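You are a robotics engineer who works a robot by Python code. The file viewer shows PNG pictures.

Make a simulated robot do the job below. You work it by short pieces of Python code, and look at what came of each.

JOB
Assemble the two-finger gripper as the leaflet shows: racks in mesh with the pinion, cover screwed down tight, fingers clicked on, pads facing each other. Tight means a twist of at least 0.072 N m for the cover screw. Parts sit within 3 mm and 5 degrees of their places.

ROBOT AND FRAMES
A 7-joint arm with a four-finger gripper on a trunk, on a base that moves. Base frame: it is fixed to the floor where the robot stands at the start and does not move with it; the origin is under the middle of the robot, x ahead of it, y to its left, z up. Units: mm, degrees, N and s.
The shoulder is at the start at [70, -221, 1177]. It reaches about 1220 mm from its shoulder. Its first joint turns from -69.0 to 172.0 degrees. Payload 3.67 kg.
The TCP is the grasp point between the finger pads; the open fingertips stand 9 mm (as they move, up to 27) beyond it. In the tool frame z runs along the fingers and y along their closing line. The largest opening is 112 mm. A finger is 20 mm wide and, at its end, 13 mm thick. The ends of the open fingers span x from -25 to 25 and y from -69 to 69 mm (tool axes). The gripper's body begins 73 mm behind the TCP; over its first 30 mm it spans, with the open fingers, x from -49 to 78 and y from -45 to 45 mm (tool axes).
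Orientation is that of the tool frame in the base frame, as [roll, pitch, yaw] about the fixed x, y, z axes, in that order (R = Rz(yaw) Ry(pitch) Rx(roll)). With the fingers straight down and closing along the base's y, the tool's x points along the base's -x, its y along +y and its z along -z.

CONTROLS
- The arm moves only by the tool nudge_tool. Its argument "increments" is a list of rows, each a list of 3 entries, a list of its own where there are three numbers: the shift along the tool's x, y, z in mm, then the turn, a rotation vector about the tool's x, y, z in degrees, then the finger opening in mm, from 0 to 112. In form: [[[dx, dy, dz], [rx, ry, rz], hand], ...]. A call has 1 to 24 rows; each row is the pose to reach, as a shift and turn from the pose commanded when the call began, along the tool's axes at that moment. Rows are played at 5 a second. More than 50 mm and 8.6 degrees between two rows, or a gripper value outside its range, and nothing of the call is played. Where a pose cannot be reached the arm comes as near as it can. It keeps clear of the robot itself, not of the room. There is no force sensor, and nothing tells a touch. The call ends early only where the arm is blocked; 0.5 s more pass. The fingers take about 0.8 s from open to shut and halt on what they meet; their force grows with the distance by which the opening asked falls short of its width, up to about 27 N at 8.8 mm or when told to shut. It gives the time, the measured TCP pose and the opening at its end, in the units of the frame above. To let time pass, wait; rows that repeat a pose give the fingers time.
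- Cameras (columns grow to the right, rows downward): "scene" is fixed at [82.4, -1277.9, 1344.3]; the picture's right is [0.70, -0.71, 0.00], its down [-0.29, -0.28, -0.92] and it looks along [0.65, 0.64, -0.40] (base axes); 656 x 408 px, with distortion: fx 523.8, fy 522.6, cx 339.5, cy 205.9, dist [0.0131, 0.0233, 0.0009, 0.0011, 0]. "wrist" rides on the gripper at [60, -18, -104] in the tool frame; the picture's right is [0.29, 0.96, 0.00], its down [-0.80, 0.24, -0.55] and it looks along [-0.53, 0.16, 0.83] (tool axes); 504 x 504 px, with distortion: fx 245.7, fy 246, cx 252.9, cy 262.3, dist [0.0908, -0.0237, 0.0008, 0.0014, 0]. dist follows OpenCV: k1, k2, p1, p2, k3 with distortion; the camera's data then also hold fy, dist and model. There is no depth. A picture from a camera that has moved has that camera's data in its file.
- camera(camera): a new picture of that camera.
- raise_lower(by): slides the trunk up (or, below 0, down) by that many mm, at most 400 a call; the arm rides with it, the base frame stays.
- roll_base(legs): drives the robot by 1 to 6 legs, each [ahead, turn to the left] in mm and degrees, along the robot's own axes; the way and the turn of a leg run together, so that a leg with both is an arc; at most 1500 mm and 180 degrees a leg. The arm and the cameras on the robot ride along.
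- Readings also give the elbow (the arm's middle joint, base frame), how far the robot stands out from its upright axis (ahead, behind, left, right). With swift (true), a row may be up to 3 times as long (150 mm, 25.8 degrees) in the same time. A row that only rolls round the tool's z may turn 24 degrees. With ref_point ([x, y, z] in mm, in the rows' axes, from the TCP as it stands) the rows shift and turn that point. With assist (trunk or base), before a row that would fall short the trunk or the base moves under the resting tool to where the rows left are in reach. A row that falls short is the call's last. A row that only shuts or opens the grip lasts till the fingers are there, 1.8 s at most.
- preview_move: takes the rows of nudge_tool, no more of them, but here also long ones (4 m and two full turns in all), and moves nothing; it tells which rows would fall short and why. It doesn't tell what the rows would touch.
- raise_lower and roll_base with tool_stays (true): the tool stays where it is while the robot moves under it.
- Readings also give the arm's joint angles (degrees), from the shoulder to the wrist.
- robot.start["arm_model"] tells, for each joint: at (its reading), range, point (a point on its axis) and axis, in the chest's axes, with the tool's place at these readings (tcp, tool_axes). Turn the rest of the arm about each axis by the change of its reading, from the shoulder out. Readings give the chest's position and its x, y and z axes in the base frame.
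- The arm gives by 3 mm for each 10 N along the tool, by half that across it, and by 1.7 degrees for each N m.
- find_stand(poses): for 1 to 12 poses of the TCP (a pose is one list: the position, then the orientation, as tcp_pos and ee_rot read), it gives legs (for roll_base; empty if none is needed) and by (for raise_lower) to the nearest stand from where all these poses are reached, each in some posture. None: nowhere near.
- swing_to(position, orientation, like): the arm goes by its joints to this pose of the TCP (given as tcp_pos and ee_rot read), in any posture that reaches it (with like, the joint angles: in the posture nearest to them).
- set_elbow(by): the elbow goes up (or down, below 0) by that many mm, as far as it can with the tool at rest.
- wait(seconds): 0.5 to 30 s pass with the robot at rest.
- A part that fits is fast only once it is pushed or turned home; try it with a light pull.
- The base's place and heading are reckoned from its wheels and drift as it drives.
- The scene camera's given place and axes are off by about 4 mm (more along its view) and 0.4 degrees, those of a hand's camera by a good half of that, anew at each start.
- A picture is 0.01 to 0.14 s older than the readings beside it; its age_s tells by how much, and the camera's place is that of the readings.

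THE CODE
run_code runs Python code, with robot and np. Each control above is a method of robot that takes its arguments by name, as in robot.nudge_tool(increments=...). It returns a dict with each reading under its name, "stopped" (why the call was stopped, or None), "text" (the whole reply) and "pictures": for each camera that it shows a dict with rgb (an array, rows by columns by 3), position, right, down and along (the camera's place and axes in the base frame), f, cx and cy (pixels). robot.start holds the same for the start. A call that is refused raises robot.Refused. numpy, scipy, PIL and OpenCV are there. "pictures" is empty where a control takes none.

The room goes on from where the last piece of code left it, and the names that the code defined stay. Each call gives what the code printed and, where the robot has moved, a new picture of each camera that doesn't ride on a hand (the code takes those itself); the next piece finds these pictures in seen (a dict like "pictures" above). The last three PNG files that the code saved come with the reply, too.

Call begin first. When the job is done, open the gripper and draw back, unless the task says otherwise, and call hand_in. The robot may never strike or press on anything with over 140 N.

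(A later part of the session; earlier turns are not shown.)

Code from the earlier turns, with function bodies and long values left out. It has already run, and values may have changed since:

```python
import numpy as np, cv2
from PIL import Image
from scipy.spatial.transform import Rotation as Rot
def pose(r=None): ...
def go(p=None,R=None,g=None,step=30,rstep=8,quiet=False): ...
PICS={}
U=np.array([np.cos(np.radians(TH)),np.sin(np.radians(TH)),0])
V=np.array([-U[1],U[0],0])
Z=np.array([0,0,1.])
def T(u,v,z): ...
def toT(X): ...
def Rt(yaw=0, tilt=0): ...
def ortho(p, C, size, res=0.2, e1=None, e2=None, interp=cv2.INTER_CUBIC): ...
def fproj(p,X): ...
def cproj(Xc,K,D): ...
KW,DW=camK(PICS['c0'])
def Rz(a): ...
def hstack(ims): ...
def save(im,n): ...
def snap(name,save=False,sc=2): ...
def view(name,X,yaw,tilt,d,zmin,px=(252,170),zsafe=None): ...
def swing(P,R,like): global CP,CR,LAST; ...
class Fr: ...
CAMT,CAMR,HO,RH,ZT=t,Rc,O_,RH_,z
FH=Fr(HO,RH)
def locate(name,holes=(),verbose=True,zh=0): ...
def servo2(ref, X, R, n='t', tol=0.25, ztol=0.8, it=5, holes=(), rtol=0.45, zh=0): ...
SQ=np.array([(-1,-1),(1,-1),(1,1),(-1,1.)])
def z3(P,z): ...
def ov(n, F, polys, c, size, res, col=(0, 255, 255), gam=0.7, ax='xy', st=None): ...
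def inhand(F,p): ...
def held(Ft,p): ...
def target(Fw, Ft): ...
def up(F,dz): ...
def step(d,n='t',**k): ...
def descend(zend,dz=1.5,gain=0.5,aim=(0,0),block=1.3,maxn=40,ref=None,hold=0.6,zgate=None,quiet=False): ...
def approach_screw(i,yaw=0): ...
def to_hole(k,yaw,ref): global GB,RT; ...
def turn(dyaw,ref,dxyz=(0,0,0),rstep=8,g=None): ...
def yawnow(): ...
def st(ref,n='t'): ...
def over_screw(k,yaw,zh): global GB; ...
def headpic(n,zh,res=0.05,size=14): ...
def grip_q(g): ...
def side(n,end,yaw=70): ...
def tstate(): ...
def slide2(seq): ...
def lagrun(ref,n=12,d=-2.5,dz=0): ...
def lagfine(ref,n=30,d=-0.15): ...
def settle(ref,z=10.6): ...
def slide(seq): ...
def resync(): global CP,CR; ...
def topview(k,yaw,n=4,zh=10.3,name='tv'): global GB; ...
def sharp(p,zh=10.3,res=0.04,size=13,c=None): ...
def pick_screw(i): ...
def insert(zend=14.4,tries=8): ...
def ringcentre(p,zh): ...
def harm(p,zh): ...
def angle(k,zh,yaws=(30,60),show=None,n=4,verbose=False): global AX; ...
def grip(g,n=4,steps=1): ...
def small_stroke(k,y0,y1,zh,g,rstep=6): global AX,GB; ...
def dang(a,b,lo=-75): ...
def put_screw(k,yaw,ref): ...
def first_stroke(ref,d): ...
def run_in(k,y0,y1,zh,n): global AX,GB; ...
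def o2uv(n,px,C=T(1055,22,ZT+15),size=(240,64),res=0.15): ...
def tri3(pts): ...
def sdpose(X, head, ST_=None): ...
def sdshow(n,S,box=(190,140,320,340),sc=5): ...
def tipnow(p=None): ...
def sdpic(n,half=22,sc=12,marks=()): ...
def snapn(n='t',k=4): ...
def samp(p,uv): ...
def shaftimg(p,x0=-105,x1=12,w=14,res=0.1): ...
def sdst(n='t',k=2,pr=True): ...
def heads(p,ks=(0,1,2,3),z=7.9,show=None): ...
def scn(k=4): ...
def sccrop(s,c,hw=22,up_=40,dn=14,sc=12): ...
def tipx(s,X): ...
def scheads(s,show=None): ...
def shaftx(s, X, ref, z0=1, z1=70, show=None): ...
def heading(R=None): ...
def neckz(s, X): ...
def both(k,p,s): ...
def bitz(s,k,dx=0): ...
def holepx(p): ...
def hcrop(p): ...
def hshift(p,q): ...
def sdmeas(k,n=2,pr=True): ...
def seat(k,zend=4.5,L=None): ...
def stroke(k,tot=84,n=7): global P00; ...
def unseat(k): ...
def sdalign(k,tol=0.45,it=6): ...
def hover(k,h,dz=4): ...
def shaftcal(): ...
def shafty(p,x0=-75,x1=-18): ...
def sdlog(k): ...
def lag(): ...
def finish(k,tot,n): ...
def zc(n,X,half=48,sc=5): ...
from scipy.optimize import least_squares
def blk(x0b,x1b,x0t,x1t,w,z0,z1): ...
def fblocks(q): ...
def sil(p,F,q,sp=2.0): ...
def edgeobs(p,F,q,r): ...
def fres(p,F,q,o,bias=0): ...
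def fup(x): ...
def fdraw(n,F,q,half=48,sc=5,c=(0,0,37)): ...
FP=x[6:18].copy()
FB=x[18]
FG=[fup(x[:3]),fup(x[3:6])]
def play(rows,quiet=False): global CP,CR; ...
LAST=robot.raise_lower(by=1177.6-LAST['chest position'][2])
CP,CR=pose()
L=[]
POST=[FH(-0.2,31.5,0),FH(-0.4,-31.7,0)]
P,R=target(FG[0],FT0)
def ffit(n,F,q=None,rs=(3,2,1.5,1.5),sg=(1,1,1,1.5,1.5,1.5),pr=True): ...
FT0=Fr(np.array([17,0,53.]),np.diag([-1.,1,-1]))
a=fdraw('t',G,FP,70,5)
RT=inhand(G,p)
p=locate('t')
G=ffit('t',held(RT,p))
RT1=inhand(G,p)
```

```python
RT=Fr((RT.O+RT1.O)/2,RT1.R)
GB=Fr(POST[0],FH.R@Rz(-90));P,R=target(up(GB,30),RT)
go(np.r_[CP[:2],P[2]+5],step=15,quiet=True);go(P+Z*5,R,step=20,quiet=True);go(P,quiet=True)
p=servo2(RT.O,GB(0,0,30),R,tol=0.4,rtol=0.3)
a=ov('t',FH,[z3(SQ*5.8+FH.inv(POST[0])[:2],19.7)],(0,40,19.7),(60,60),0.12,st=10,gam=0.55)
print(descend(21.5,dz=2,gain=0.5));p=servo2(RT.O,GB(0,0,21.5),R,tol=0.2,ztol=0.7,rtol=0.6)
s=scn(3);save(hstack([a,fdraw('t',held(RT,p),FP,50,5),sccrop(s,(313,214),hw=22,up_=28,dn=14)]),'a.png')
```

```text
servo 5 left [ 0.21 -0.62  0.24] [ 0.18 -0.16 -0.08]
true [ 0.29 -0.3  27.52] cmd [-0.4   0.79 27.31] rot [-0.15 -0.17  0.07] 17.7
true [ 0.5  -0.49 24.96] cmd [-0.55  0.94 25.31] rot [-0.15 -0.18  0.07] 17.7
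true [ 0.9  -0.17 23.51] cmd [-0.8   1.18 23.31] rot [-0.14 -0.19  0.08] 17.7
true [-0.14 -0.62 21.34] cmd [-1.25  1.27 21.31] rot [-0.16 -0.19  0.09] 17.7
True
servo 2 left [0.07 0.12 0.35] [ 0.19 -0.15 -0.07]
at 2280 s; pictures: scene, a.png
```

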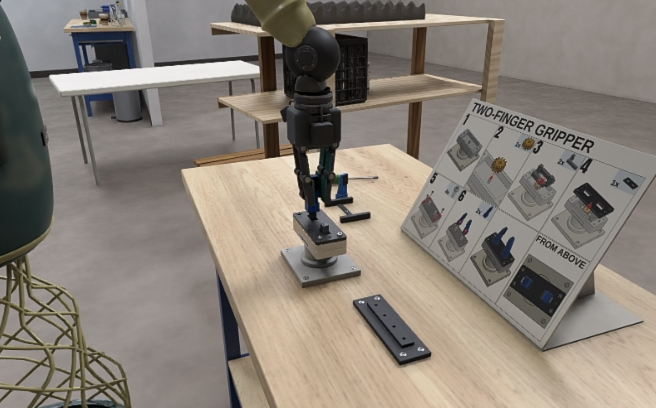

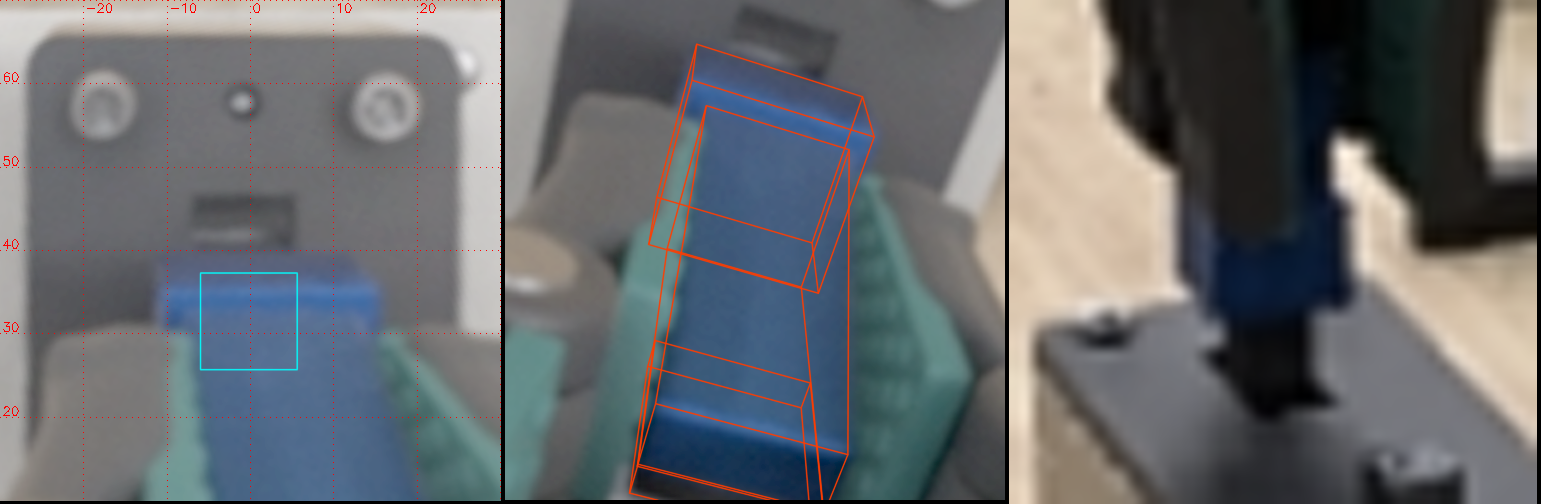

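```python
REFP=dict(snapn('fr',3))
def slip(p):
    # shift (px) of the held finger's top and of its shoulder in the wrist picture
    out=[]
    for c,h in(((6,0,66),9),((-8,0,17),8)):
        uv=cproj(((RT(np.array(c,float))-CAMT)@CAMR)[None],KW,DW)[0];x0,y0=int(uv[0]),int(uv[1])
        f=lambda q:np.ascontiguousarray(np.log(q.get('f32',q['rgb']).astype(np.float32)[y0-h:y0+h,x0-10:x0+10,2]+10));W=np.eye(2,3,dtype=np.float32)
        try:cv2.findTransformECC(f(REFP),f(p),W,cv2.MOTION_TRANSLATION,(3,50,1e-4),None,1);out.append(W[:,2].round(1).tolist())
        except Exception:out.append(None)
    return np.round(np.array([o if o else [np.nan]*2 for o in out]).ravel(),1)
print(descend(5.5,dz=1.0,gain=0.4,block=1.6));p=PICS['t'];print(slip(p))
s=scn(3);save(hstack([fdraw('t',held(RT,p),FP,50,5),sccrop(s,(313,214),hw=22,up_=28,dn=14)]),'a.png')
```

```text
true [-0.49  0.23 20.89] cmd [-1.16  1.39 20.96] rot [-0.16 -0.17  0.07] 17.7
true [-0.67 -0.51 20.41] cmd [-0.96  1.3  19.96] rot [-0.15 -0.18  0.08] 17.7
true [-0.19 -0.23 19.75] cmd [-0.7   1.51 18.96] rot [-0.15 -0.16  0.08] 17.7
blocked at [-0.19 -0.23 19.75]
False
[nan nan nan nan]
at 2281 s; pictures: scene, a.png
```

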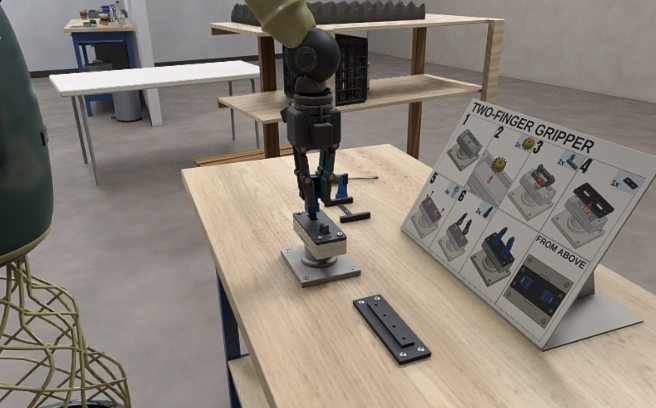

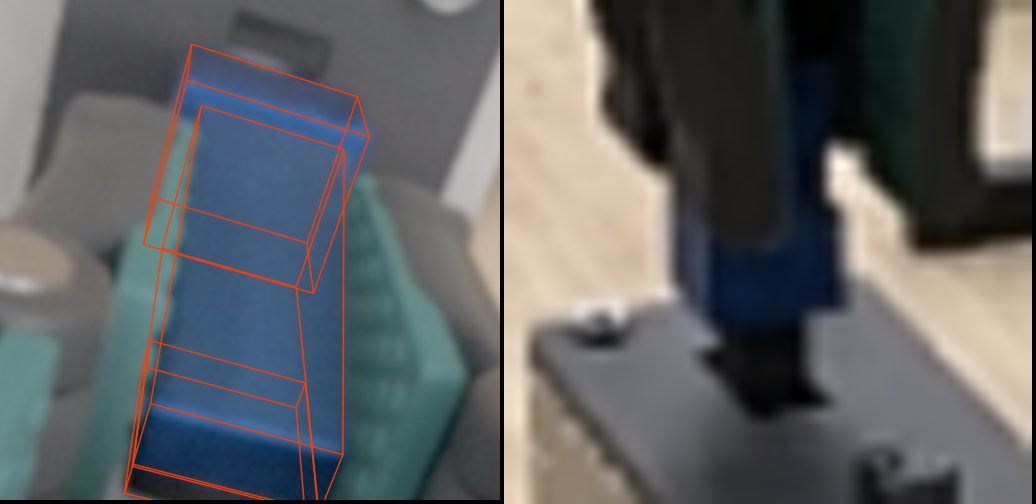

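```python
p=step((0,0,-0.9));p=step((0,0,-0.9))
```

```text
true [ 0.29  0.11 17.96] cmd [-0.7   1.51 18.06] rot [-0.17 -0.17  0.07] 17.7
true [-0.19 -0.26 17.37] cmd [-0.7   1.51 17.16] rot [-0.15 -0.18  0.09] 17.7
at 2283 s; pictures: scene
```

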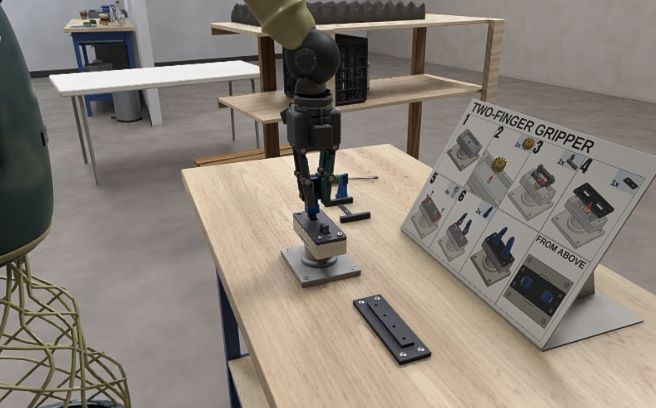

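```python
def slip(p):
    out=[]
    for c,h in(((3.3,0,67.6),7),((-8,0,17),6)):
        uv=cproj(((RT(np.array(c,float))-CAMT)@CAMR)[None],KW,DW)[0];x0,y0=int(uv[0]),int(uv[1])
        f=lambda q,m:cv2.resize(np.ascontiguousarray(q.get('f32',q['rgb']).astype(np.float32)[y0-h-m:y0+h+m,x0-20-m:x0+20+m]),None,fx=5,fy=5,interpolation=cv2.INTER_CUBIC)
        M=cv2.matchTemplate(f(p,5),f(REFP,0),cv2.TM_CCOEFF_NORMED);j=np.unravel_index(np.argmax(M),M.shape);out+=[(j[1]-25)/5,(j[0]-25)/5]
    return np.array(out)
print(descend(5.5,dz=1.2,gain=0.25,block=2.2));p=PICS['t'];print(slip(p))
s=scn(3);save(hstack([fdraw('t',held(RT,p),FP,50,5),sccrop(s,(313,214),hw=22,up_=28,dn=14)]),'a.png')
```

```text
true [-0.11  0.13 15.49] cmd [-0.65  1.58 15.96] rot [-0.18 -0.16  0.08] 17.7
true [ 0.12  0.25 15.07] cmd [-0.62  1.54 14.76] rot [-0.17 -0.15  0.08] 17.7
true [ 0.47  0.53 13.37] cmd [-0.65  1.48 13.56] rot [-0.18 -0.12  0.08] 17.7
true [-0.47  0.05 13.12] cmd [-0.77  1.35 12.36] rot [-0.15 -0.23  0.08] 17.7
true [-0.19  0.34 11.34] cmd [-0.65  1.34 11.16] rot [-0.17 -0.18  0.08] 17.7
true [-0.21 -0.21 10.79] cmd [-0.6   1.25  9.96] rot [-0.11 -0.18  0.08] 17.7
true [0.12 0.03 8.94] cmd [-0.55  1.31  8.76] rot [-0.16 -0.16  0.09] 17.7
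true [-0.12 -0.02  8.07] cmd [-0.58  1.3   7.56] rot [-0.06 -0.13  0.08] 17.7
true [-0.17  0.03  8.04] cmd [-0.55  1.3   6.36] rot [-0.09 -0.13  0.09] 17.7
true [-0.24  0.08  8.03] cmd [-0.51  1.3   5.16] rot [-0.03 -0.    0.11] 17.7
blocked at [-0.24  0.08  8.03]
False
[0. 0. 0. 0.]
at 2287 s; pictures: scene, a.png
```

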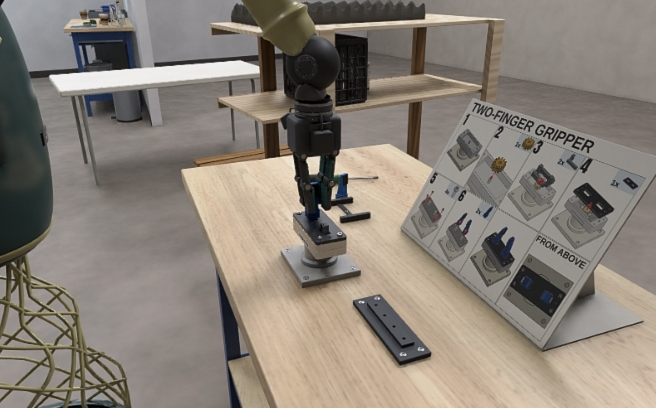

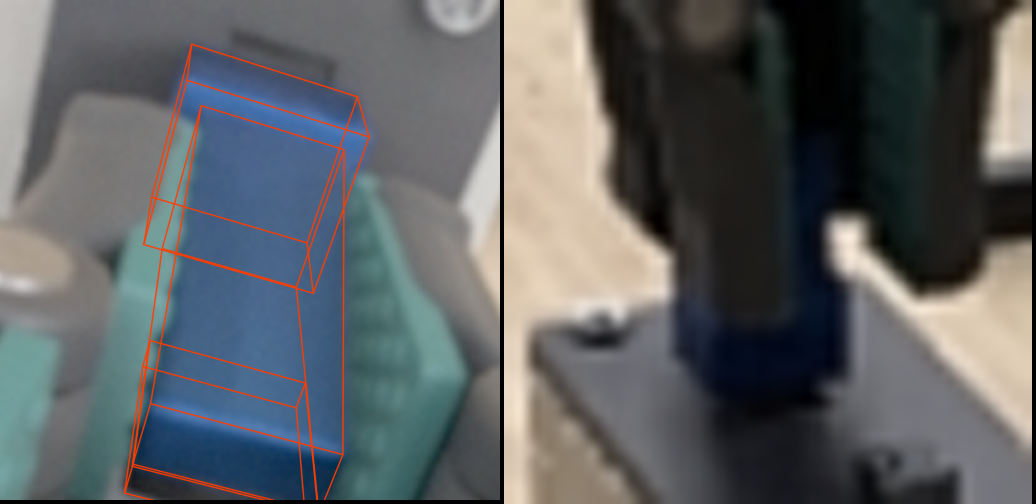

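```python
for i in range(6):
    p=step((0,0,-1.1));print('   slip',slip(p))
    if np.abs(slip(p)).max()>1.2:break
s=scn(3);save(hstack([fdraw('t',held(RT,p),FP,50,5),sccrop(s,(313,214),hw=22,up_=28,dn=14)]),'a.png')
```

```text
true [-0.21  0.1   8.01] cmd [-0.51  1.3   4.06] rot [-0.02  0.04  0.13] 17.7
   slip [0. 0. 0. 0.]
true [-0.24  0.1   8.  ] cmd [-0.51  1.3   2.96] rot [0.01 0.12 0.13] 17.7
   slip [0. 0. 0. 0.]
true [-0.21  0.12  8.02] cmd [-0.51  1.3   1.86] rot [0.03 0.18 0.12] 17.7
   slip [0. 0. 0. 0.]
true [-0.2   0.22  8.  ] cmd [-0.51  1.3   0.76] rot [-0.02  0.22  0.14] 17.7
   slip [0. 0. 0. 0.]
true [-0.25  0.27  7.96] cmd [-0.51  1.3  -0.34] rot [0.01 0.25 0.12] 17.7
   slip [0.2 0.  0.  0. ]
true [-0.28  0.31  7.94] cmd [-0.51  1.3  -1.44] rot [0.1  0.31 0.12] 17.7
   slip [0.2 0.  0.  0. ]
at 2289 s; pictures: scene, a.png
```

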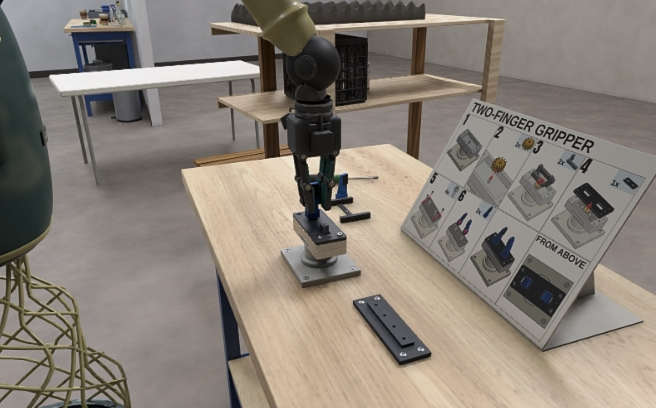

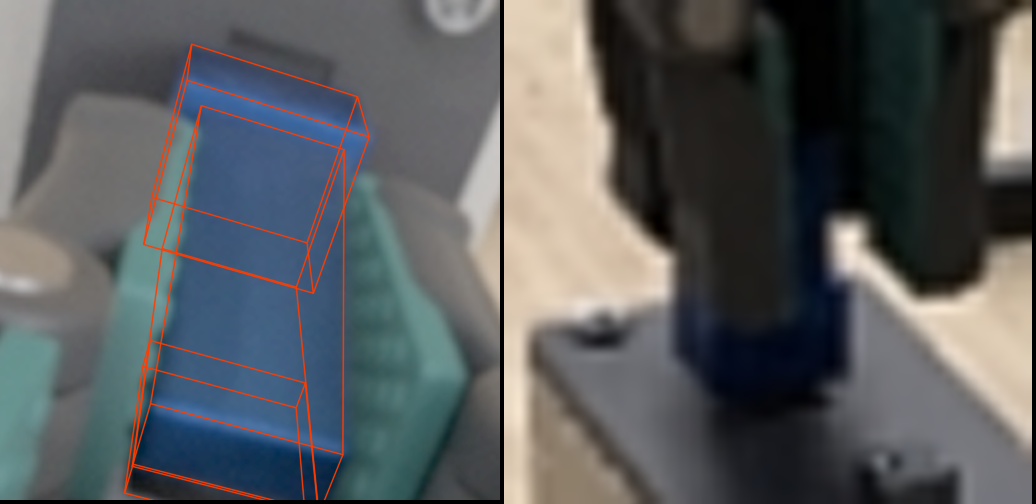

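```python
p=step((0,0,8.6));
for i in range(5):
    p=step((0,0,0.8));print('   slip',slip(p))
```

```text
true [-0.43  0.08  8.  ] cmd [-0.51  1.3   7.16] rot [0.2  0.09 0.06] 17.7
true [-0.03  0.15  8.16] cmd [-0.51  1.3   7.96] rot [-0.01  0.08  0.09] 17.7
   slip [ 0.4  0.  -0.2  0. ]
true [0.09 0.27 8.1 ] cmd [-0.51  1.3   8.76] rot [-0.04  0.02  0.09] 17.7
   slip [ 0.2  0.  -0.2  0. ]
true [0.13 0.09 8.33] cmd [-0.51  1.3   9.56] rot [0.04 0.03 0.14] 17.7
   slip [0.2 0.  0.  0. ]
true [ 0.17 -0.01  8.54] cmd [-0.51  1.3  10.36] rot [0.12 0.14 0.15] 17.7
   slip [0.2 0.2 0.  0. ]
true [0.21 0.06 8.54] cmd [-0.51  1.3  11.16] rot [0.01 0.08 0.11] 17.7
   slip [0.  0.2 0.  0. ]
at 2293 s; pictures: scene
```

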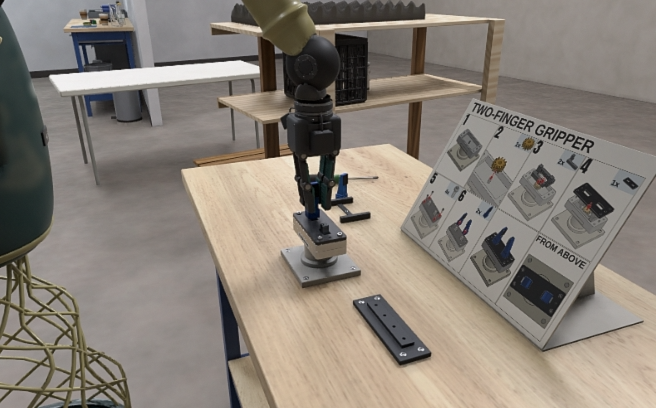

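```python
p=step((0,0,-6));p=step((0,0,2.5));print(grip(19,2,4),grip(32,2,2));go(CP+Z*55,step=8,quiet=True)
snapn('on1',3);p=locate('on1');a=fdraw('on1',up(GB,8),FP,70,4);G0=up(GB,8)
FT0=Fr(np.array([17,0,53.]),np.diag([-1.,1,-1]))
P,R=target(FG[1],FT0);print(toT(P),toT(CP))
go(CP+Z*15,quiet=True);go(np.r_[P[:2],CP[2]],R,34,step=25,quiet=True);go(P+Z*55,step=20,quiet=True)
p=servo2(FT0.O,FG[1].O+Z*55,R,tol=0.5,rtol=0.4);G=ffit('t',FG[1]);b=fdraw('t',G,FP,70,4)
save(hstack([a,b]),'a.png');snap('u',True);print(LAST['joint angles'])
```

```text
true [0.16 0.51 7.95] cmd [-0.51  1.3   5.16] rot [0.1  0.01 0.09] 17.7
true [-0.59  0.24  8.02] cmd [-0.51  1.3   7.66] rot [-0.07  0.15  0.11] 17.7
18.9 31.6
on1 ties 164 med 0.3 corr [-0.04 -0.33  0.34] true-cmd [-0.78 -1.13  0.04] [0.24 0.06 0.13]
[1026.18  -98.24  913.33] [ 862.08 -337.02 1052.1 ]
servo 5 left [-0.32  0.15 -0.01] [ 0.11 -0.21 -0.08]
fit n 63 med 0.07 x [-0.14  0.01  0.22 -0.03  0.14 -0.21] base [-0.23 -0.    0.22]
[135.8, -12.3, 1.5, 92.4, 11.2, -43.3, 62.6]
at 2307 s; pictures: scene, a.png, u.png
```

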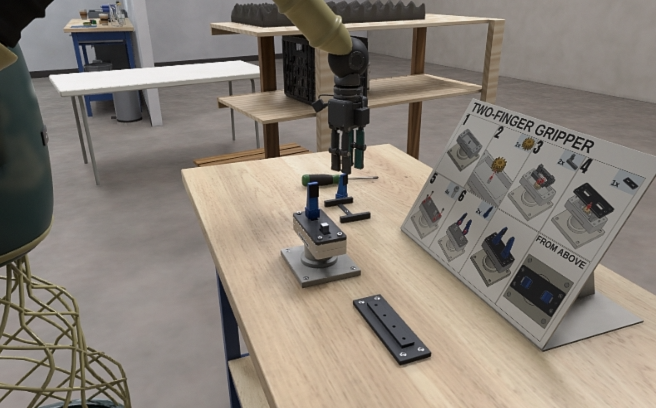

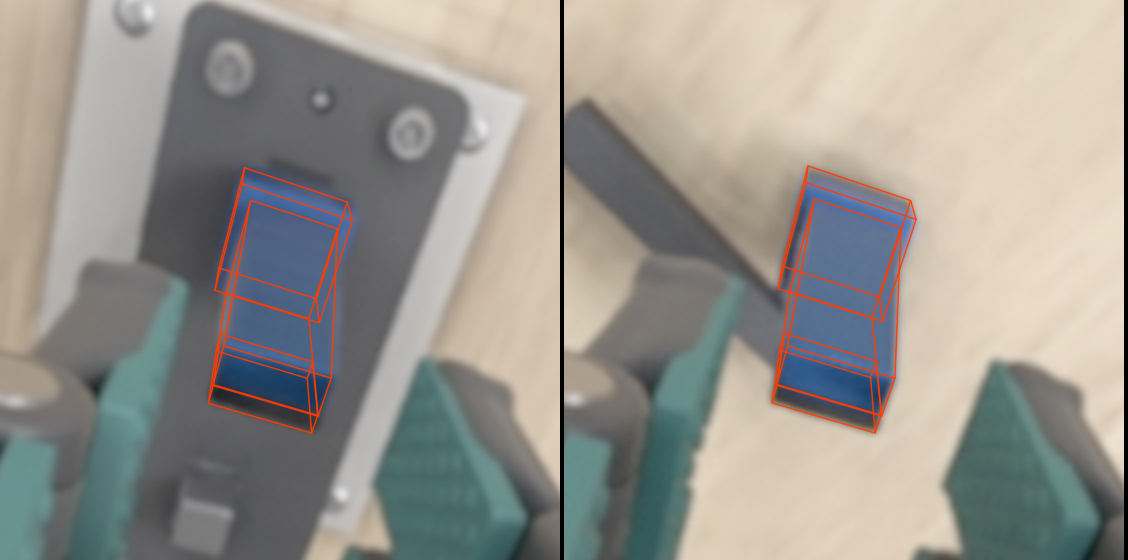

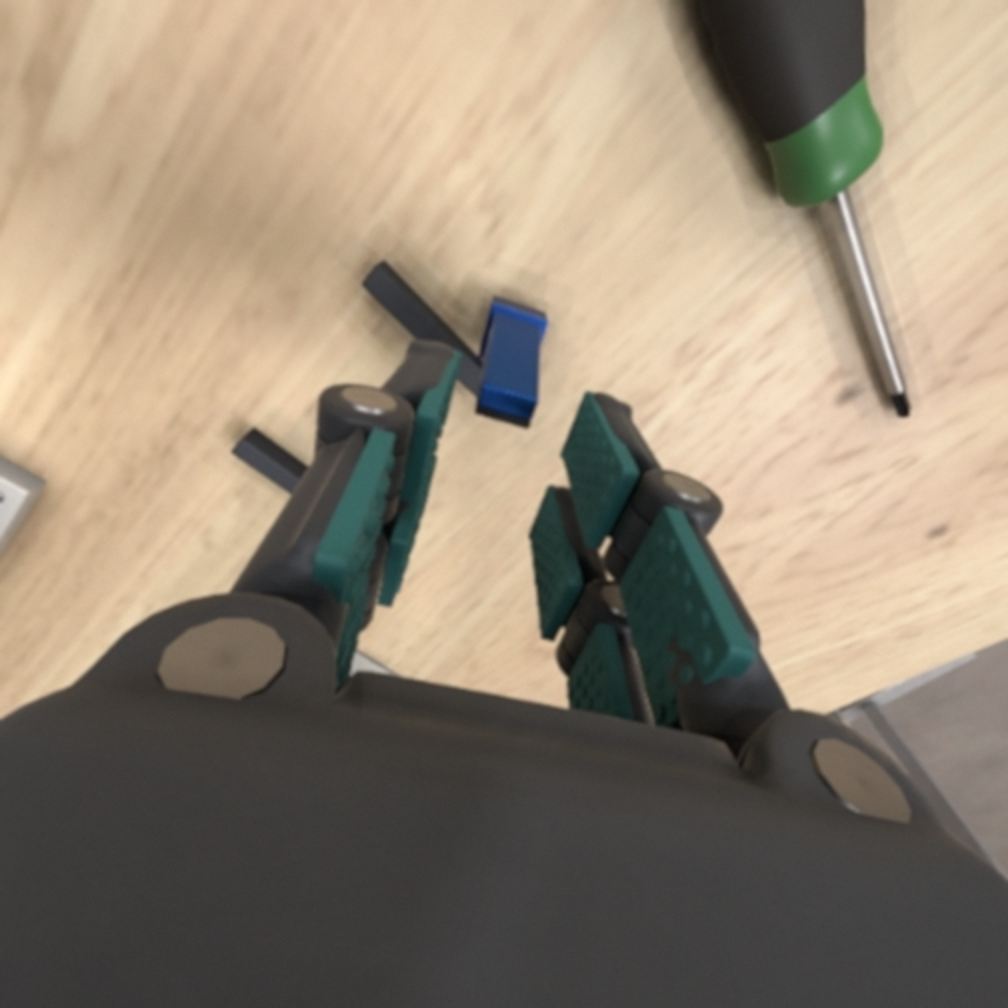

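```python
go(CP-Z*54,step=8,quiet=True);p=servo2(FT0.O,FG[1].O,R,tol=0.35,ztol=0.8,rtol=0.6)
print(grip(20,2,4),grip(15,3,3),grip(4,3,3))
snapn('t',3);p=locate('t');G=ffit('t',FG[1]);a=fdraw('t',G,FP,70,5);RT=inhand(G,p);print(RT.O,np.degrees(Rot.from_matrix(RT.R@FT0.R.T).as_rotvec()))
go(CP+Z*16+V*1.0,step=3,quiet=True);go(CP+Z*24,step=8,quiet=True);go(CP-U*90,step=20,quiet=True)
snapn('t',3);p=locate('t');G=ffit('t',held(RT,p));RT1=inhand(G,p);print(RT1.O,np.degrees(Rot.from_matrix(RT1.R@FT0.R.T).as_rotvec()),p['gap'])
save(hstack([a,fdraw('t',G,FP,70,5)]),'a.png')
```

```text
servo 5 left [ 0.1  -0.74 -0.4 ] [ 0.12 -0.2  -0.09]
20.0 18.4 18.4
t ties 204 med 0.43 corr [ 0.41 -0.25 -0.3 ] true-cmd [-1.85 -0.12  0.39] [0.1  0.29 0.09]
fit n 41 med 0.07 x [-0.15  0.04 -0.15  0.03  0.41  0.28] base [-0.44  0.06 -0.14]
[16.73  0.21 53.56] [-0.23  0.18 -0.19]
t ties 331 med 0.34 corr [1.03 0.44 0.68] true-cmd [-1.25  0.77 -0.45] [0.1  0.34 0.05]
fit n 41 med 0.06 x [ 0.16  0.01 -0.3   0.09  0.02  0.09] base [ 0.15  0.08 -0.3 ]
[16.58  0.28 53.85] [-0.32  0.2  -0.28] 18.4
at 2320 s; pictures: scene, a.png
```

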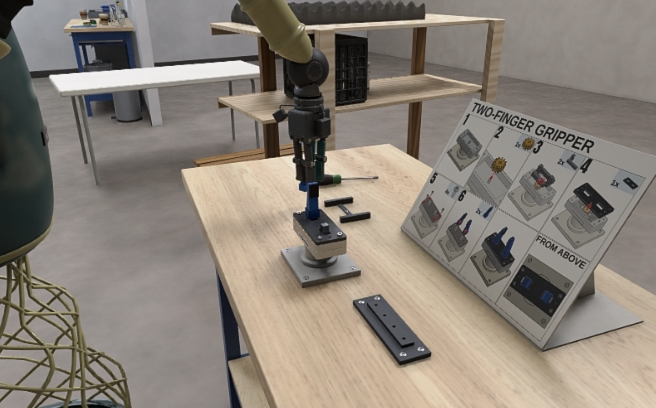

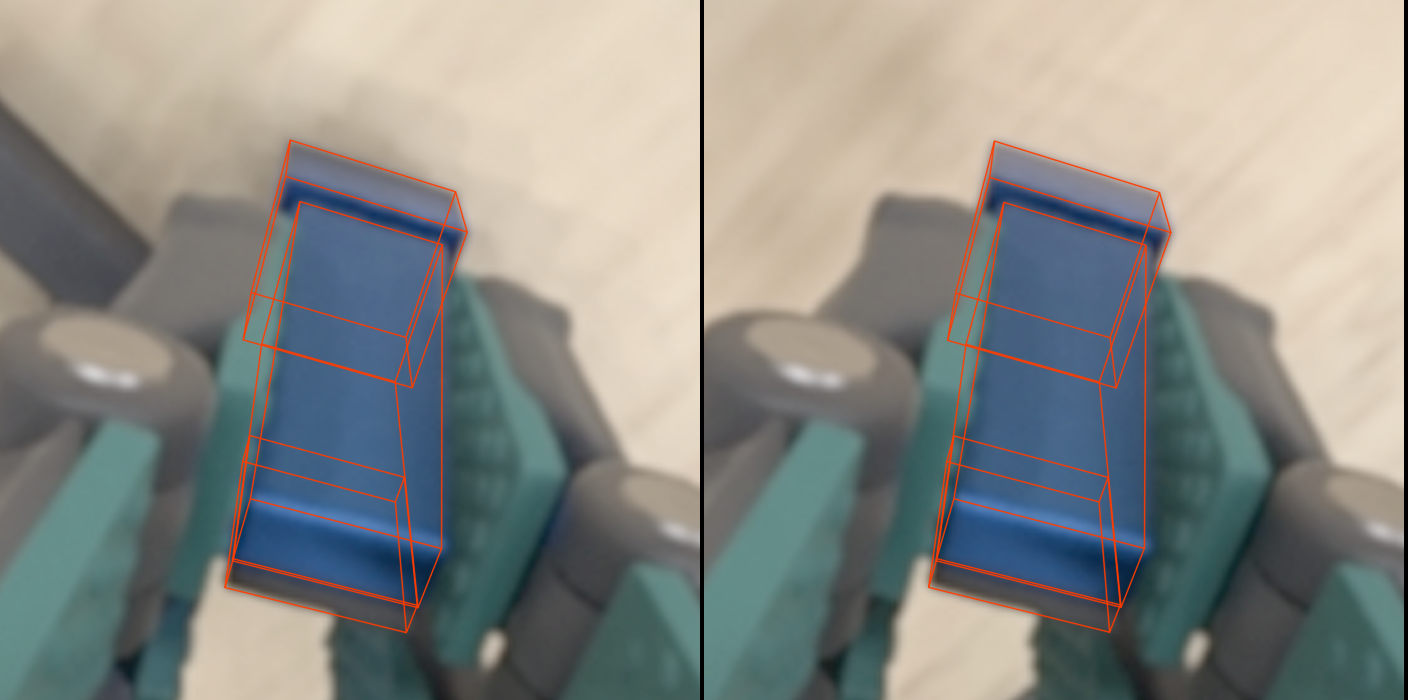

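```python
RT=Fr((RT.O+RT1.O)/2,RT1.R)
GB=Fr(POST[1],FH.R@Rz(90));P,R=target(up(GB,95),RT)
go(np.r_[CP[:2],P[2]],step=20,quiet=True);go(T(890,-230,P[2]),Rt(10,0),step=25,quiet=True);go(P-V*10,R,step=25);
p=snapn('t',3);locate('t');print(slip.__name__,toT(p['P']))
go(CP-Z*60,step=12,quiet=True);p=snapn('t',3);locate('t')
a=fdraw('t',G0,FP,70,4)
p=servo2(RT.O,GB(0,0,30),R,tol=0.4,rtol=0.3)
print(descend(21.5,dz=2,gain=0.5));p=servo2(RT.O,GB(0,0,21.5),R,tol=0.25,ztol=0.7,rtol=0.6)
s=scn(3);save(hstack([a,fdraw('t',held(RT,p),FP,56,5),sccrop(s,(322,222),hw=26,up_=40,dn=16,sc=10)]),'a.png')
```

```text
tcp [ 643.5 -684.3 1086.8] err [-1.14 -0.7   1.51] rot err [0.09 0.2  0.36] gap 18.4 q [158.5, 39.5, 10.8, 114.8, -49.7, -58.0, -62.2]
few ties 0
slip [ 858.9  -377.93 1087.01]
t ties 316 med 0.32 corr [ 0.12 -0.05  0.42] true-cmd [-1.47  0.4   0.95] [-0.1   0.21  0.1 ]
servo 5 left [-0.04 -0.3  -0.04] [-0.18  0.15 -0.09]
true [ 0.71  0.19 27.27] cmd [ 0.64 -1.09 27.74] rot [-0.13 -0.14  0.1 ] 18.4
true [ 0.17  0.75 26.06] cmd [ 0.29 -1.18 25.74] rot [-0.17 -0.15  0.09] 18.4
true [ 0.07 -0.05 23.81] cmd [ 0.2  -1.56 23.74] rot [-0.14 -0.18  0.09] 18.4
true [ 0.05 -1.05 22.58] cmd [ 0.17 -1.54 21.74] rot [-0.15 -0.15  0.09] 18.4
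true [-0.18 -0.06 20.84] cmd [ 0.14 -1.01 20.66] rot [-0.15 -0.15  0.09] 18.4
True
servo 0 left [-0.05  0.18  0.65] [-0.15  0.15 -0.09]
at 2334 s; pictures: scene, a.png
```

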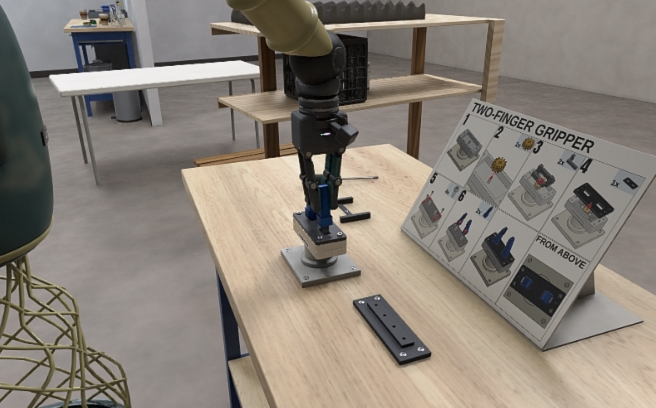

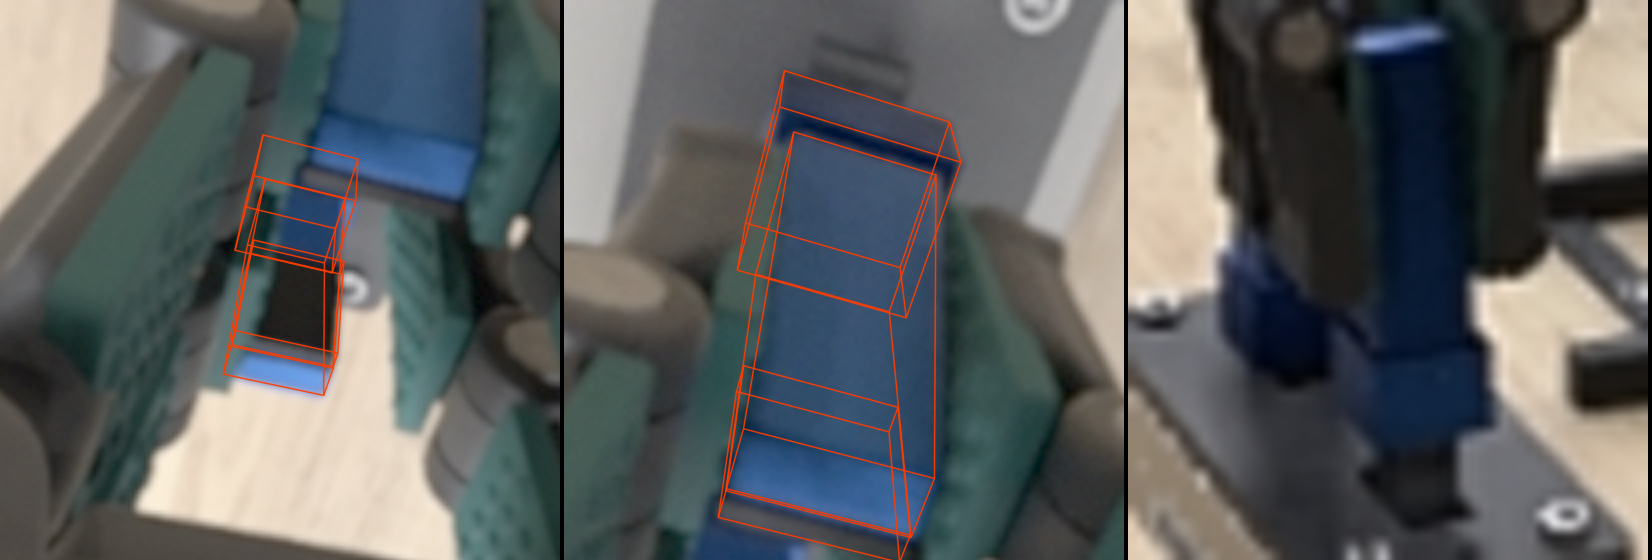

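```python
REFP=dict(snapn('fr',3))
print(descend(5.5,dz=1.0,gain=0.3,block=2.4));p=PICS['t'];print(slip(p))
s=scn(3);save(hstack([fdraw('t',held(RT,p),FP,56,5),sccrop(s,(322,222),hw=26,up_=40,dn=16,sc=10)]),'a.png')
```

```text
true [-0.14 -0.04 20.87] cmd [ 0.2  -0.99 19.66] rot [-0.15 -0.16  0.09] 18.4
true [ 0.56  0.13 19.2 ] cmd [ 0.24 -0.98 18.66] rot [-0.13 -0.12  0.09] 18.4
true [-0.06  0.11 18.69] cmd [ 0.08 -1.02 17.66] rot [-0.14 -0.16  0.1 ] 18.4
true [ 0.11 -0.64 16.9 ] cmd [ 0.1  -1.05 16.66] rot [-0.11 -0.15  0.09] 18.4
true [ 0.16 -0.32 15.92] cmd [ 0.06 -0.86 15.66] rot [-0.13 -0.16  0.1 ] 18.4
true [-0.    0.12 15.16] cmd [ 0.02 -0.77 14.66] rot [-0.16 -0.15  0.1 ] 18.4
true [ 0.63  0.41 13.44] cmd [ 0.02 -0.8  13.66] rot [-0.14 -0.13  0.09] 18.4
true [ 0.52 -0.28 12.  ] cmd [-0.17 -0.92 12.66] rot [-0.1  -0.15  0.08] 18.4
true [ 0.01 -0.43 11.63] cmd [-0.33 -0.84 11.66] rot [-0.12 -0.15  0.09] 18.4
true [-0.16  0.11 10.96] cmd [-0.33 -0.71 10.66] rot [-0.17 -0.17  0.09] 18.4
true [-0.69 -0.04  9.31] cmd [-0.28 -0.74  9.66] rot [-0.12 -0.2   0.09] 18.4
true [-0.09  0.2   8.62] cmd [-0.08 -0.73  8.66] rot [-0.14 -0.17  0.08] 18.4
true [-0.05 -0.33  7.51] cmd [-0.05 -0.79  7.66] rot [-0.1  -0.14  0.09] 18.4
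true [-0.08 -0.33  7.52] cmd [-0.04 -0.69  6.66] rot [-0.11 -0.15  0.08] 18.4
true [-0.37  0.05  7.77] cmd [-0.01 -0.6   5.66] rot [-0.25  0.    0.08] 18.4
true [-0.34 -0.02  7.76] cmd [ 0.1  -0.61  4.66] rot [-0.09  0.1   0.08] 18.4
blocked at [-0.34 -0.02  7.76]
False
[-0.2  0.   0.2  0. ]
at 2342 s; pictures: scene, a.png
```

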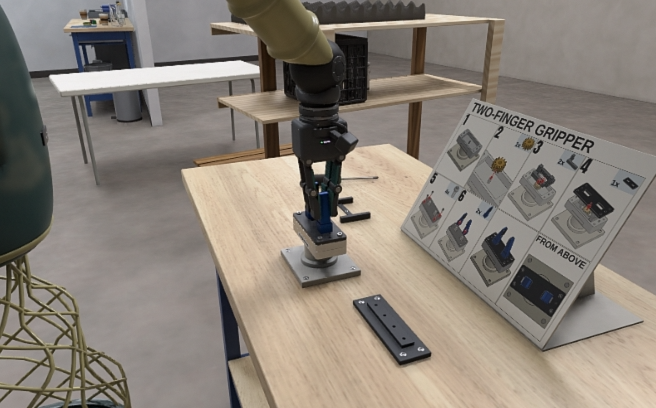

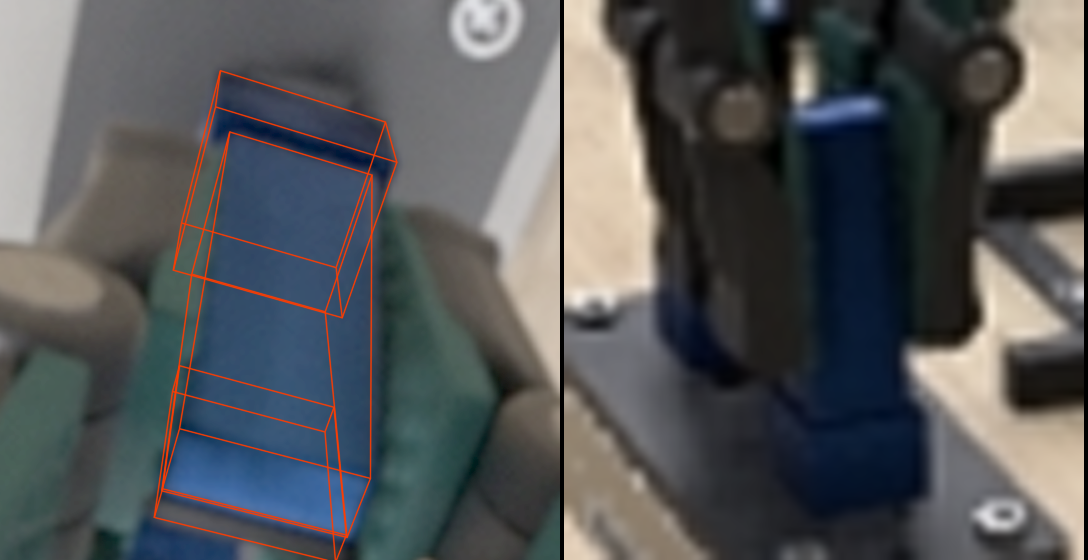

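```python
for i in range(5):
    p=step((0,0,-1.25));print('   slip',slip(p))
    if np.abs(slip(p)).max()>1.2:break
p=step((0,0,7.0-GB.inv(CP+CR@RT.O)[2]))
for i in range(5):
    p=step((0,0,0.8));print('   slip',slip(p))
```

```text
true [-0.24  0.    7.75] cmd [ 0.1  -0.61  3.41] rot [-0.15  0.34  0.06] 18.4
   slip [-0.2  0.   0.2  0. ]
true [-0.22 -0.02  7.71] cmd [ 0.1  -0.61  2.16] rot [-0.14  0.24  0.07] 18.4
   slip [-0.2  0.   0.2  0. ]
true [-0.21 -0.05  7.7 ] cmd [ 0.1  -0.61  0.91] rot [-0.23  0.28  0.07] 18.4
   slip [-0.2  0.   0.2  0. ]
true [-0.22 -0.1   7.7 ] cmd [ 0.1  -0.61 -0.34] rot [-0.19  0.27  0.06] 18.4
   slip [-0.4  0.   0.2  0. ]
true [-0.21 -0.08  7.69] cmd [ 0.1  -0.61 -1.59] rot [-0.35  0.31  0.07] 18.4
   slip [-0.4  0.   0.4  0. ]
true [-0.32  0.14  7.76] cmd [ 0.1  -0.61  7.  ] rot [-0.21 -0.09  0.11] 18.4
true [-0.15 -0.03  7.84] cmd [ 0.1  -0.61  7.8 ] rot [-0.13 -0.12  0.1 ] 18.4
   slip [-0.6 -0.2  0.2  0. ]
true [-0.12 -0.14  7.83] cmd [ 0.1  -0.61  8.6 ] rot [-0.09 -0.15  0.09] 18.4
   slip [-0.4  0.   0.2  0. ]
true [-0.3   0.07  8.29] cmd [ 0.1  -0.61  9.4 ] rot [-0.05 -0.01  0.09] 18.4
   slip [-0.6  0.   0.4  0. ]
true [-0.22 -0.11  8.29] cmd [ 0.1  -0.61 10.2 ] rot [ 0.02 -0.05  0.1 ] 18.4
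   slip [-0.4  0.2  0.4  0. ]
true [-0.18 -0.11  8.3 ] cmd [ 0.1  -0.61 11.  ] rot [-0.07 -0.05  0.1 ] 18.4
   slip [-0.6  0.2  0.4  0. ]
at 2348 s; pictures: scene
```

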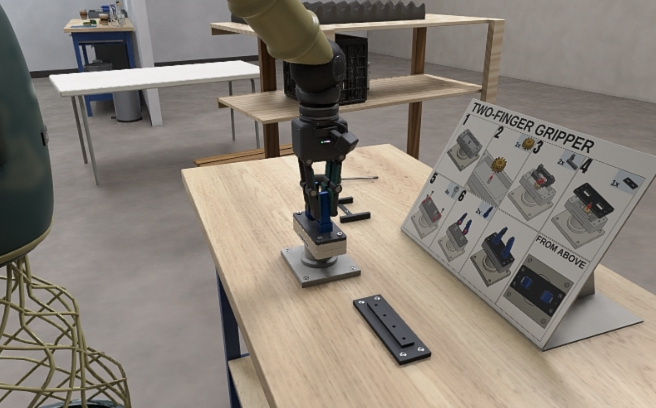

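```python
p=step((0,0,-5.5));p=step((0,0,2.4))
def f1pos(n):
    p=snapn(n,3);locate(n,verbose=False)
    im,X=ortho(p,FH(0,25,75.6),(14,24),0.1,FH.R[:,0],-FH.R[:,1]);b=FH.inv(X[:,0])[:,1];y=im[:,60:120].astype(float).mean(1)
    g=np.gradient(cv2.GaussianBlur(y[:,:1],(1,0),0,sigmaY=2)[:,0]);j=np.argmin(g[:130])
    print('held finger b',round(FH.inv(held(RT,p).O)[1],2),'other finger back edge b',round(b[j],2));return ov(n,FH,[],(0,25,75.6),(24,24),0.06,st=5)
L=[f1pos('t')]
for d in(-1.25,-1.25):
    go(CP+FH.R[:,1]*d,step=0.7,quiet=True);L.append(f1pos('t'))
save(hstack(L),'a.png')
```

```text
true [0.03 0.01 7.72] cmd [ 0.1  -0.61  5.5 ] rot [-0.14 -0.02  0.09] 18.4
true [-0.68 -0.09  7.76] cmd [ 0.1  -0.61  7.9 ] rot [-0.08 -0.16  0.1 ] 18.4
held finger b -32.37 other finger back edge b 28.8
held finger b -33.13 other finger back edge b 28.7
held finger b -33.77 other finger back edge b 28.8
at 2352 s; pictures: scene, a.png
```

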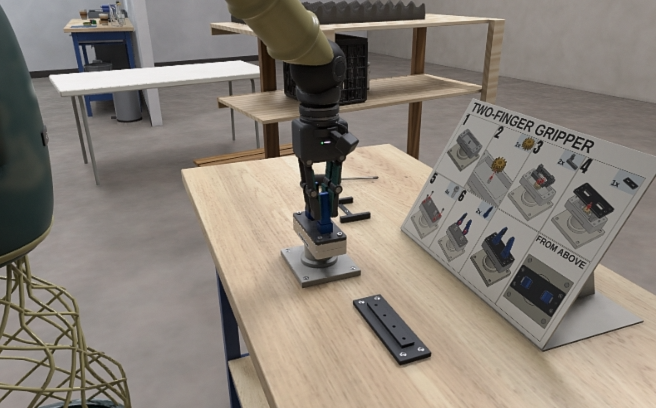

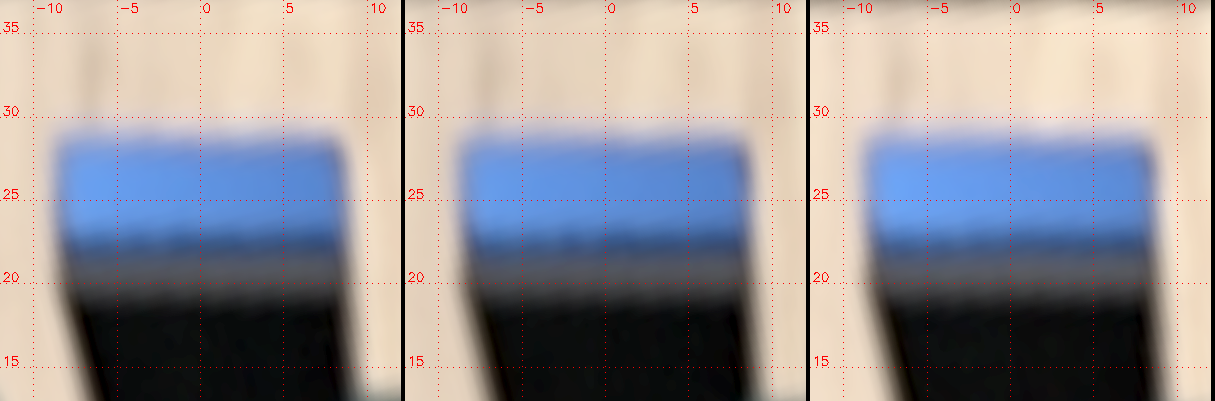

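```python
print(slip(PICS['t']),GB.inv(CP+CR@RT.O))
L=[]
for d in(-0.8,-0.8,-0.8):
    go(CP+FH.R[:,1]*d,step=0.7,quiet=True);L.append(f1pos('t'));p=PICS['t'];print('   slip',slip(p),'cmd b',FH.inv(CP+CR@RT.O)[1].round(2),np.degrees(Rot.from_matrix(GB.R.T@held(RT,p).R).as_rotvec()).round(2))
save(hstack(L),'a.png')
```

```text
[-0.6  0.2  0.4 -0.2] [-2.4  -0.61  7.9 ]
held finger b -34.62 other finger back edge b 29.4
   slip [-0.8  0.   0.6  0. ] cmd b -34.9 [-0.33 -0.31  0.11]
held finger b -35.17 other finger back edge b 29.9
   slip [-0.6  0.2  0.4 -0.2] cmd b -35.7 [-0.15 -0.28  0.09]
held finger b -36.5 other finger back edge b 31.3
   slip [-0.6  0.2  0.4 -0.2] cmd b -36.5 [-0.2  -0.29  0.1 ]
at 2353 s; pictures: scene, a.png
```

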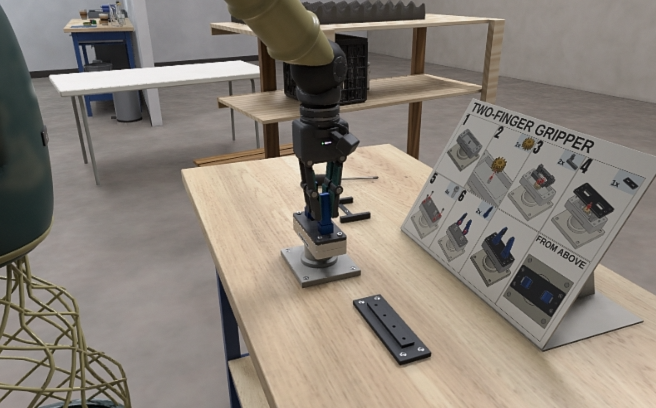

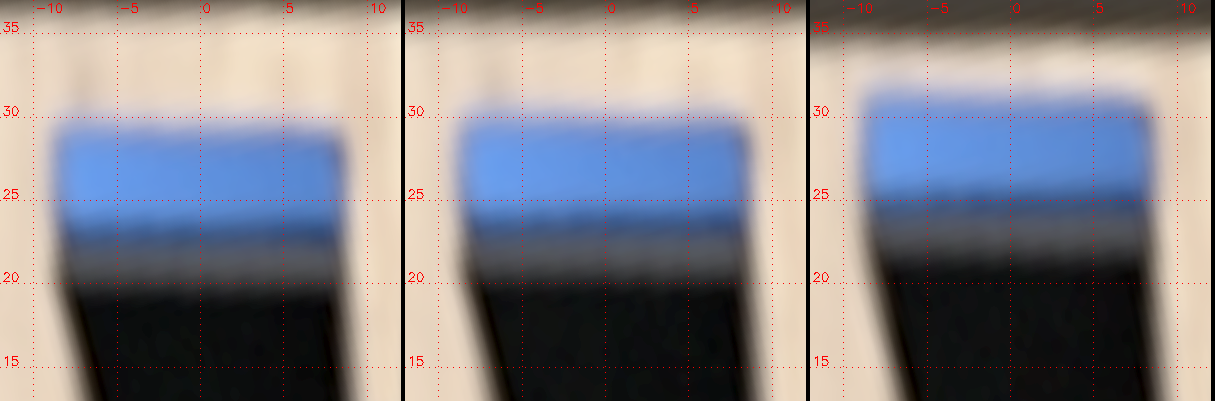

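```python
def f1pos2():
    p=snapn('t',2);locate('t',verbose=False)
    im,X=ortho(p,FH(0,25,75.6),(14,24),0.1,FH.R[:,0],-FH.R[:,1]);b=FH.inv(X[:,0])[:,1];y=im[:,60:120].astype(float).mean(1)
    g=np.gradient(cv2.GaussianBlur(y[:,:1],(1,0),0,sigmaY=2)[:,0]);ok=(b<32.6)&(b>25);j=np.argmin(np.where(ok,g,0))
    h=FH.inv(held(RT,p).O);print('held',h.round(2),'other',round(b[j]+2.8,2));return h[1],b[j]+2.8
for i in range(12):
    go(CP+FH.R[:,1]*(1.0 if i<4 else 0.6),step=0.7,quiet=True);h,o=f1pos2()
    if o<31.55 or h>-28.8:break
for i in range(6):
    e=-31.3-h
    if abs(e)<0.3:break
    go(CP+FH.R[:,1]*np.clip(e*0.7,-0.8,0.8),step=0.7,quiet=True);h,o=f1pos2()
st(RT.O);print(slip(PICS['t']))
```

```text
held [ -0.55 -36.19   7.87] other 34.1
held [ -0.19 -34.36   7.77] other 34.0
held [ -0.14 -33.54   7.79] other 34.1
held [ -0.34 -33.27   7.77] other 34.0
held [ -0.39 -32.95   7.75] other 33.7
held [ -0.39 -32.55   7.77] other 33.3
held [ -0.45 -30.81   7.75] other 31.7
held [ -0.52 -30.26   7.76] other 31.2
held [  0.07 -30.01   7.75] other 31.2
held [ -0.12 -31.29   7.82] other 31.2
yaw 89 true [ 0.39 -0.26  7.81] cmd [ 0.08 -0.61  7.9 ] rot [0.03 0.11 0.18] gap 18.4 q7 -58.1
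[-0.6  0.2  0.4  0. ]
at 2359 s; pictures: scene
```

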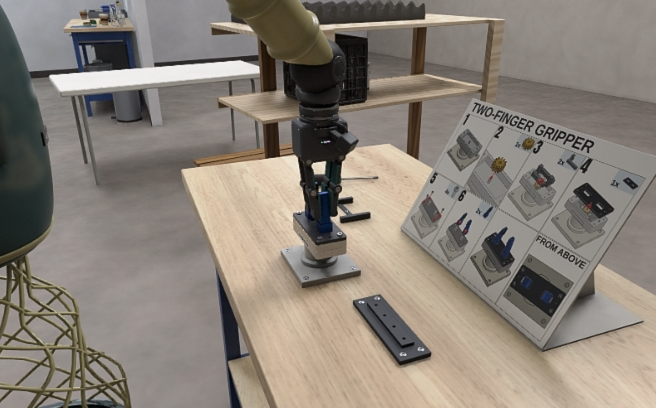

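```python
print(grip(20,2,4),grip(34,2,2));go(CP+Z*62,step=8,quiet=True);go(CP+Z*15,g=100,quiet=True)
GA=Fr(FH(-0.2,31.2,7.9),FH.R@Rz(-90));GC=Fr(FH(-0.3,-31.3,7.9),FH.R@Rz(90));N=[]
for i,(yaw,tilt,px) in enumerate([(45,5,(245,215)),(0,12,(245,230)),(-45,5,(245,215))]):
    n='fin%d'%i;view(n,FH(0,0,35),yaw,tilt,175,1030,px=px,zsafe=1060);snapn(n,3);locate(n);N.append(n)
def fin(n,half=90,sc=3):
    im,(x0,y0,sc)=zc(n,FH(0,0,30),half,sc)
    for F in(GA,GC):
        for b in fblocks(FP):
            u=(fproj(PICS[n],F(b))-[x0,y0]+.5)*sc-.5
            for q in u:cv2.circle(im,tuple(np.round(q*16).astype(int)),24,(255,60,0),-1,cv2.LINE_AA,4)
    return im
save(hstack([fin(n) for n in N]),'a.png');Image.fromarray(PICS['fin1']['rgb']).resize((1008,1008),Image.BICUBIC).save('b.png')
```

```text
20.6 34.4
fin0 [ 852.56 -358.56 1042.14] [157.7, 31.7, 3.0, 118.8, -41.4, -42.0, -23.8]
fin0 ties 180 med 0.35 corr [-0.01  0.68 -0.21] true-cmd [-0.16 -0.69 -0.05] [-0.02  0.09  0.29]
fin1 [ 835.85 -353.41 1044.98] [161.2, 17.2, -6.7, 126.0, -28.7, -23.5, 11.6]
fin1 ties 152 med 0.34 corr [ 0.46 -0.24 -0.62] true-cmd [-0.96 -0.45 -0.08] [ 0.02  0.01 -0.02]
fin2 [ 854.49 -343.78 1042.14] [155.8, 5.6, -9.2, 119.8, -7.8, -31.7, 40.4]
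fin2 ties 150 med 0.32 corr [0.36 0.32 0.06] true-cmd [-0.24 -0.46  1.29] [-0.05  0.18  0.09]
at 2374 s; pictures: scene, a.png, b.png
```

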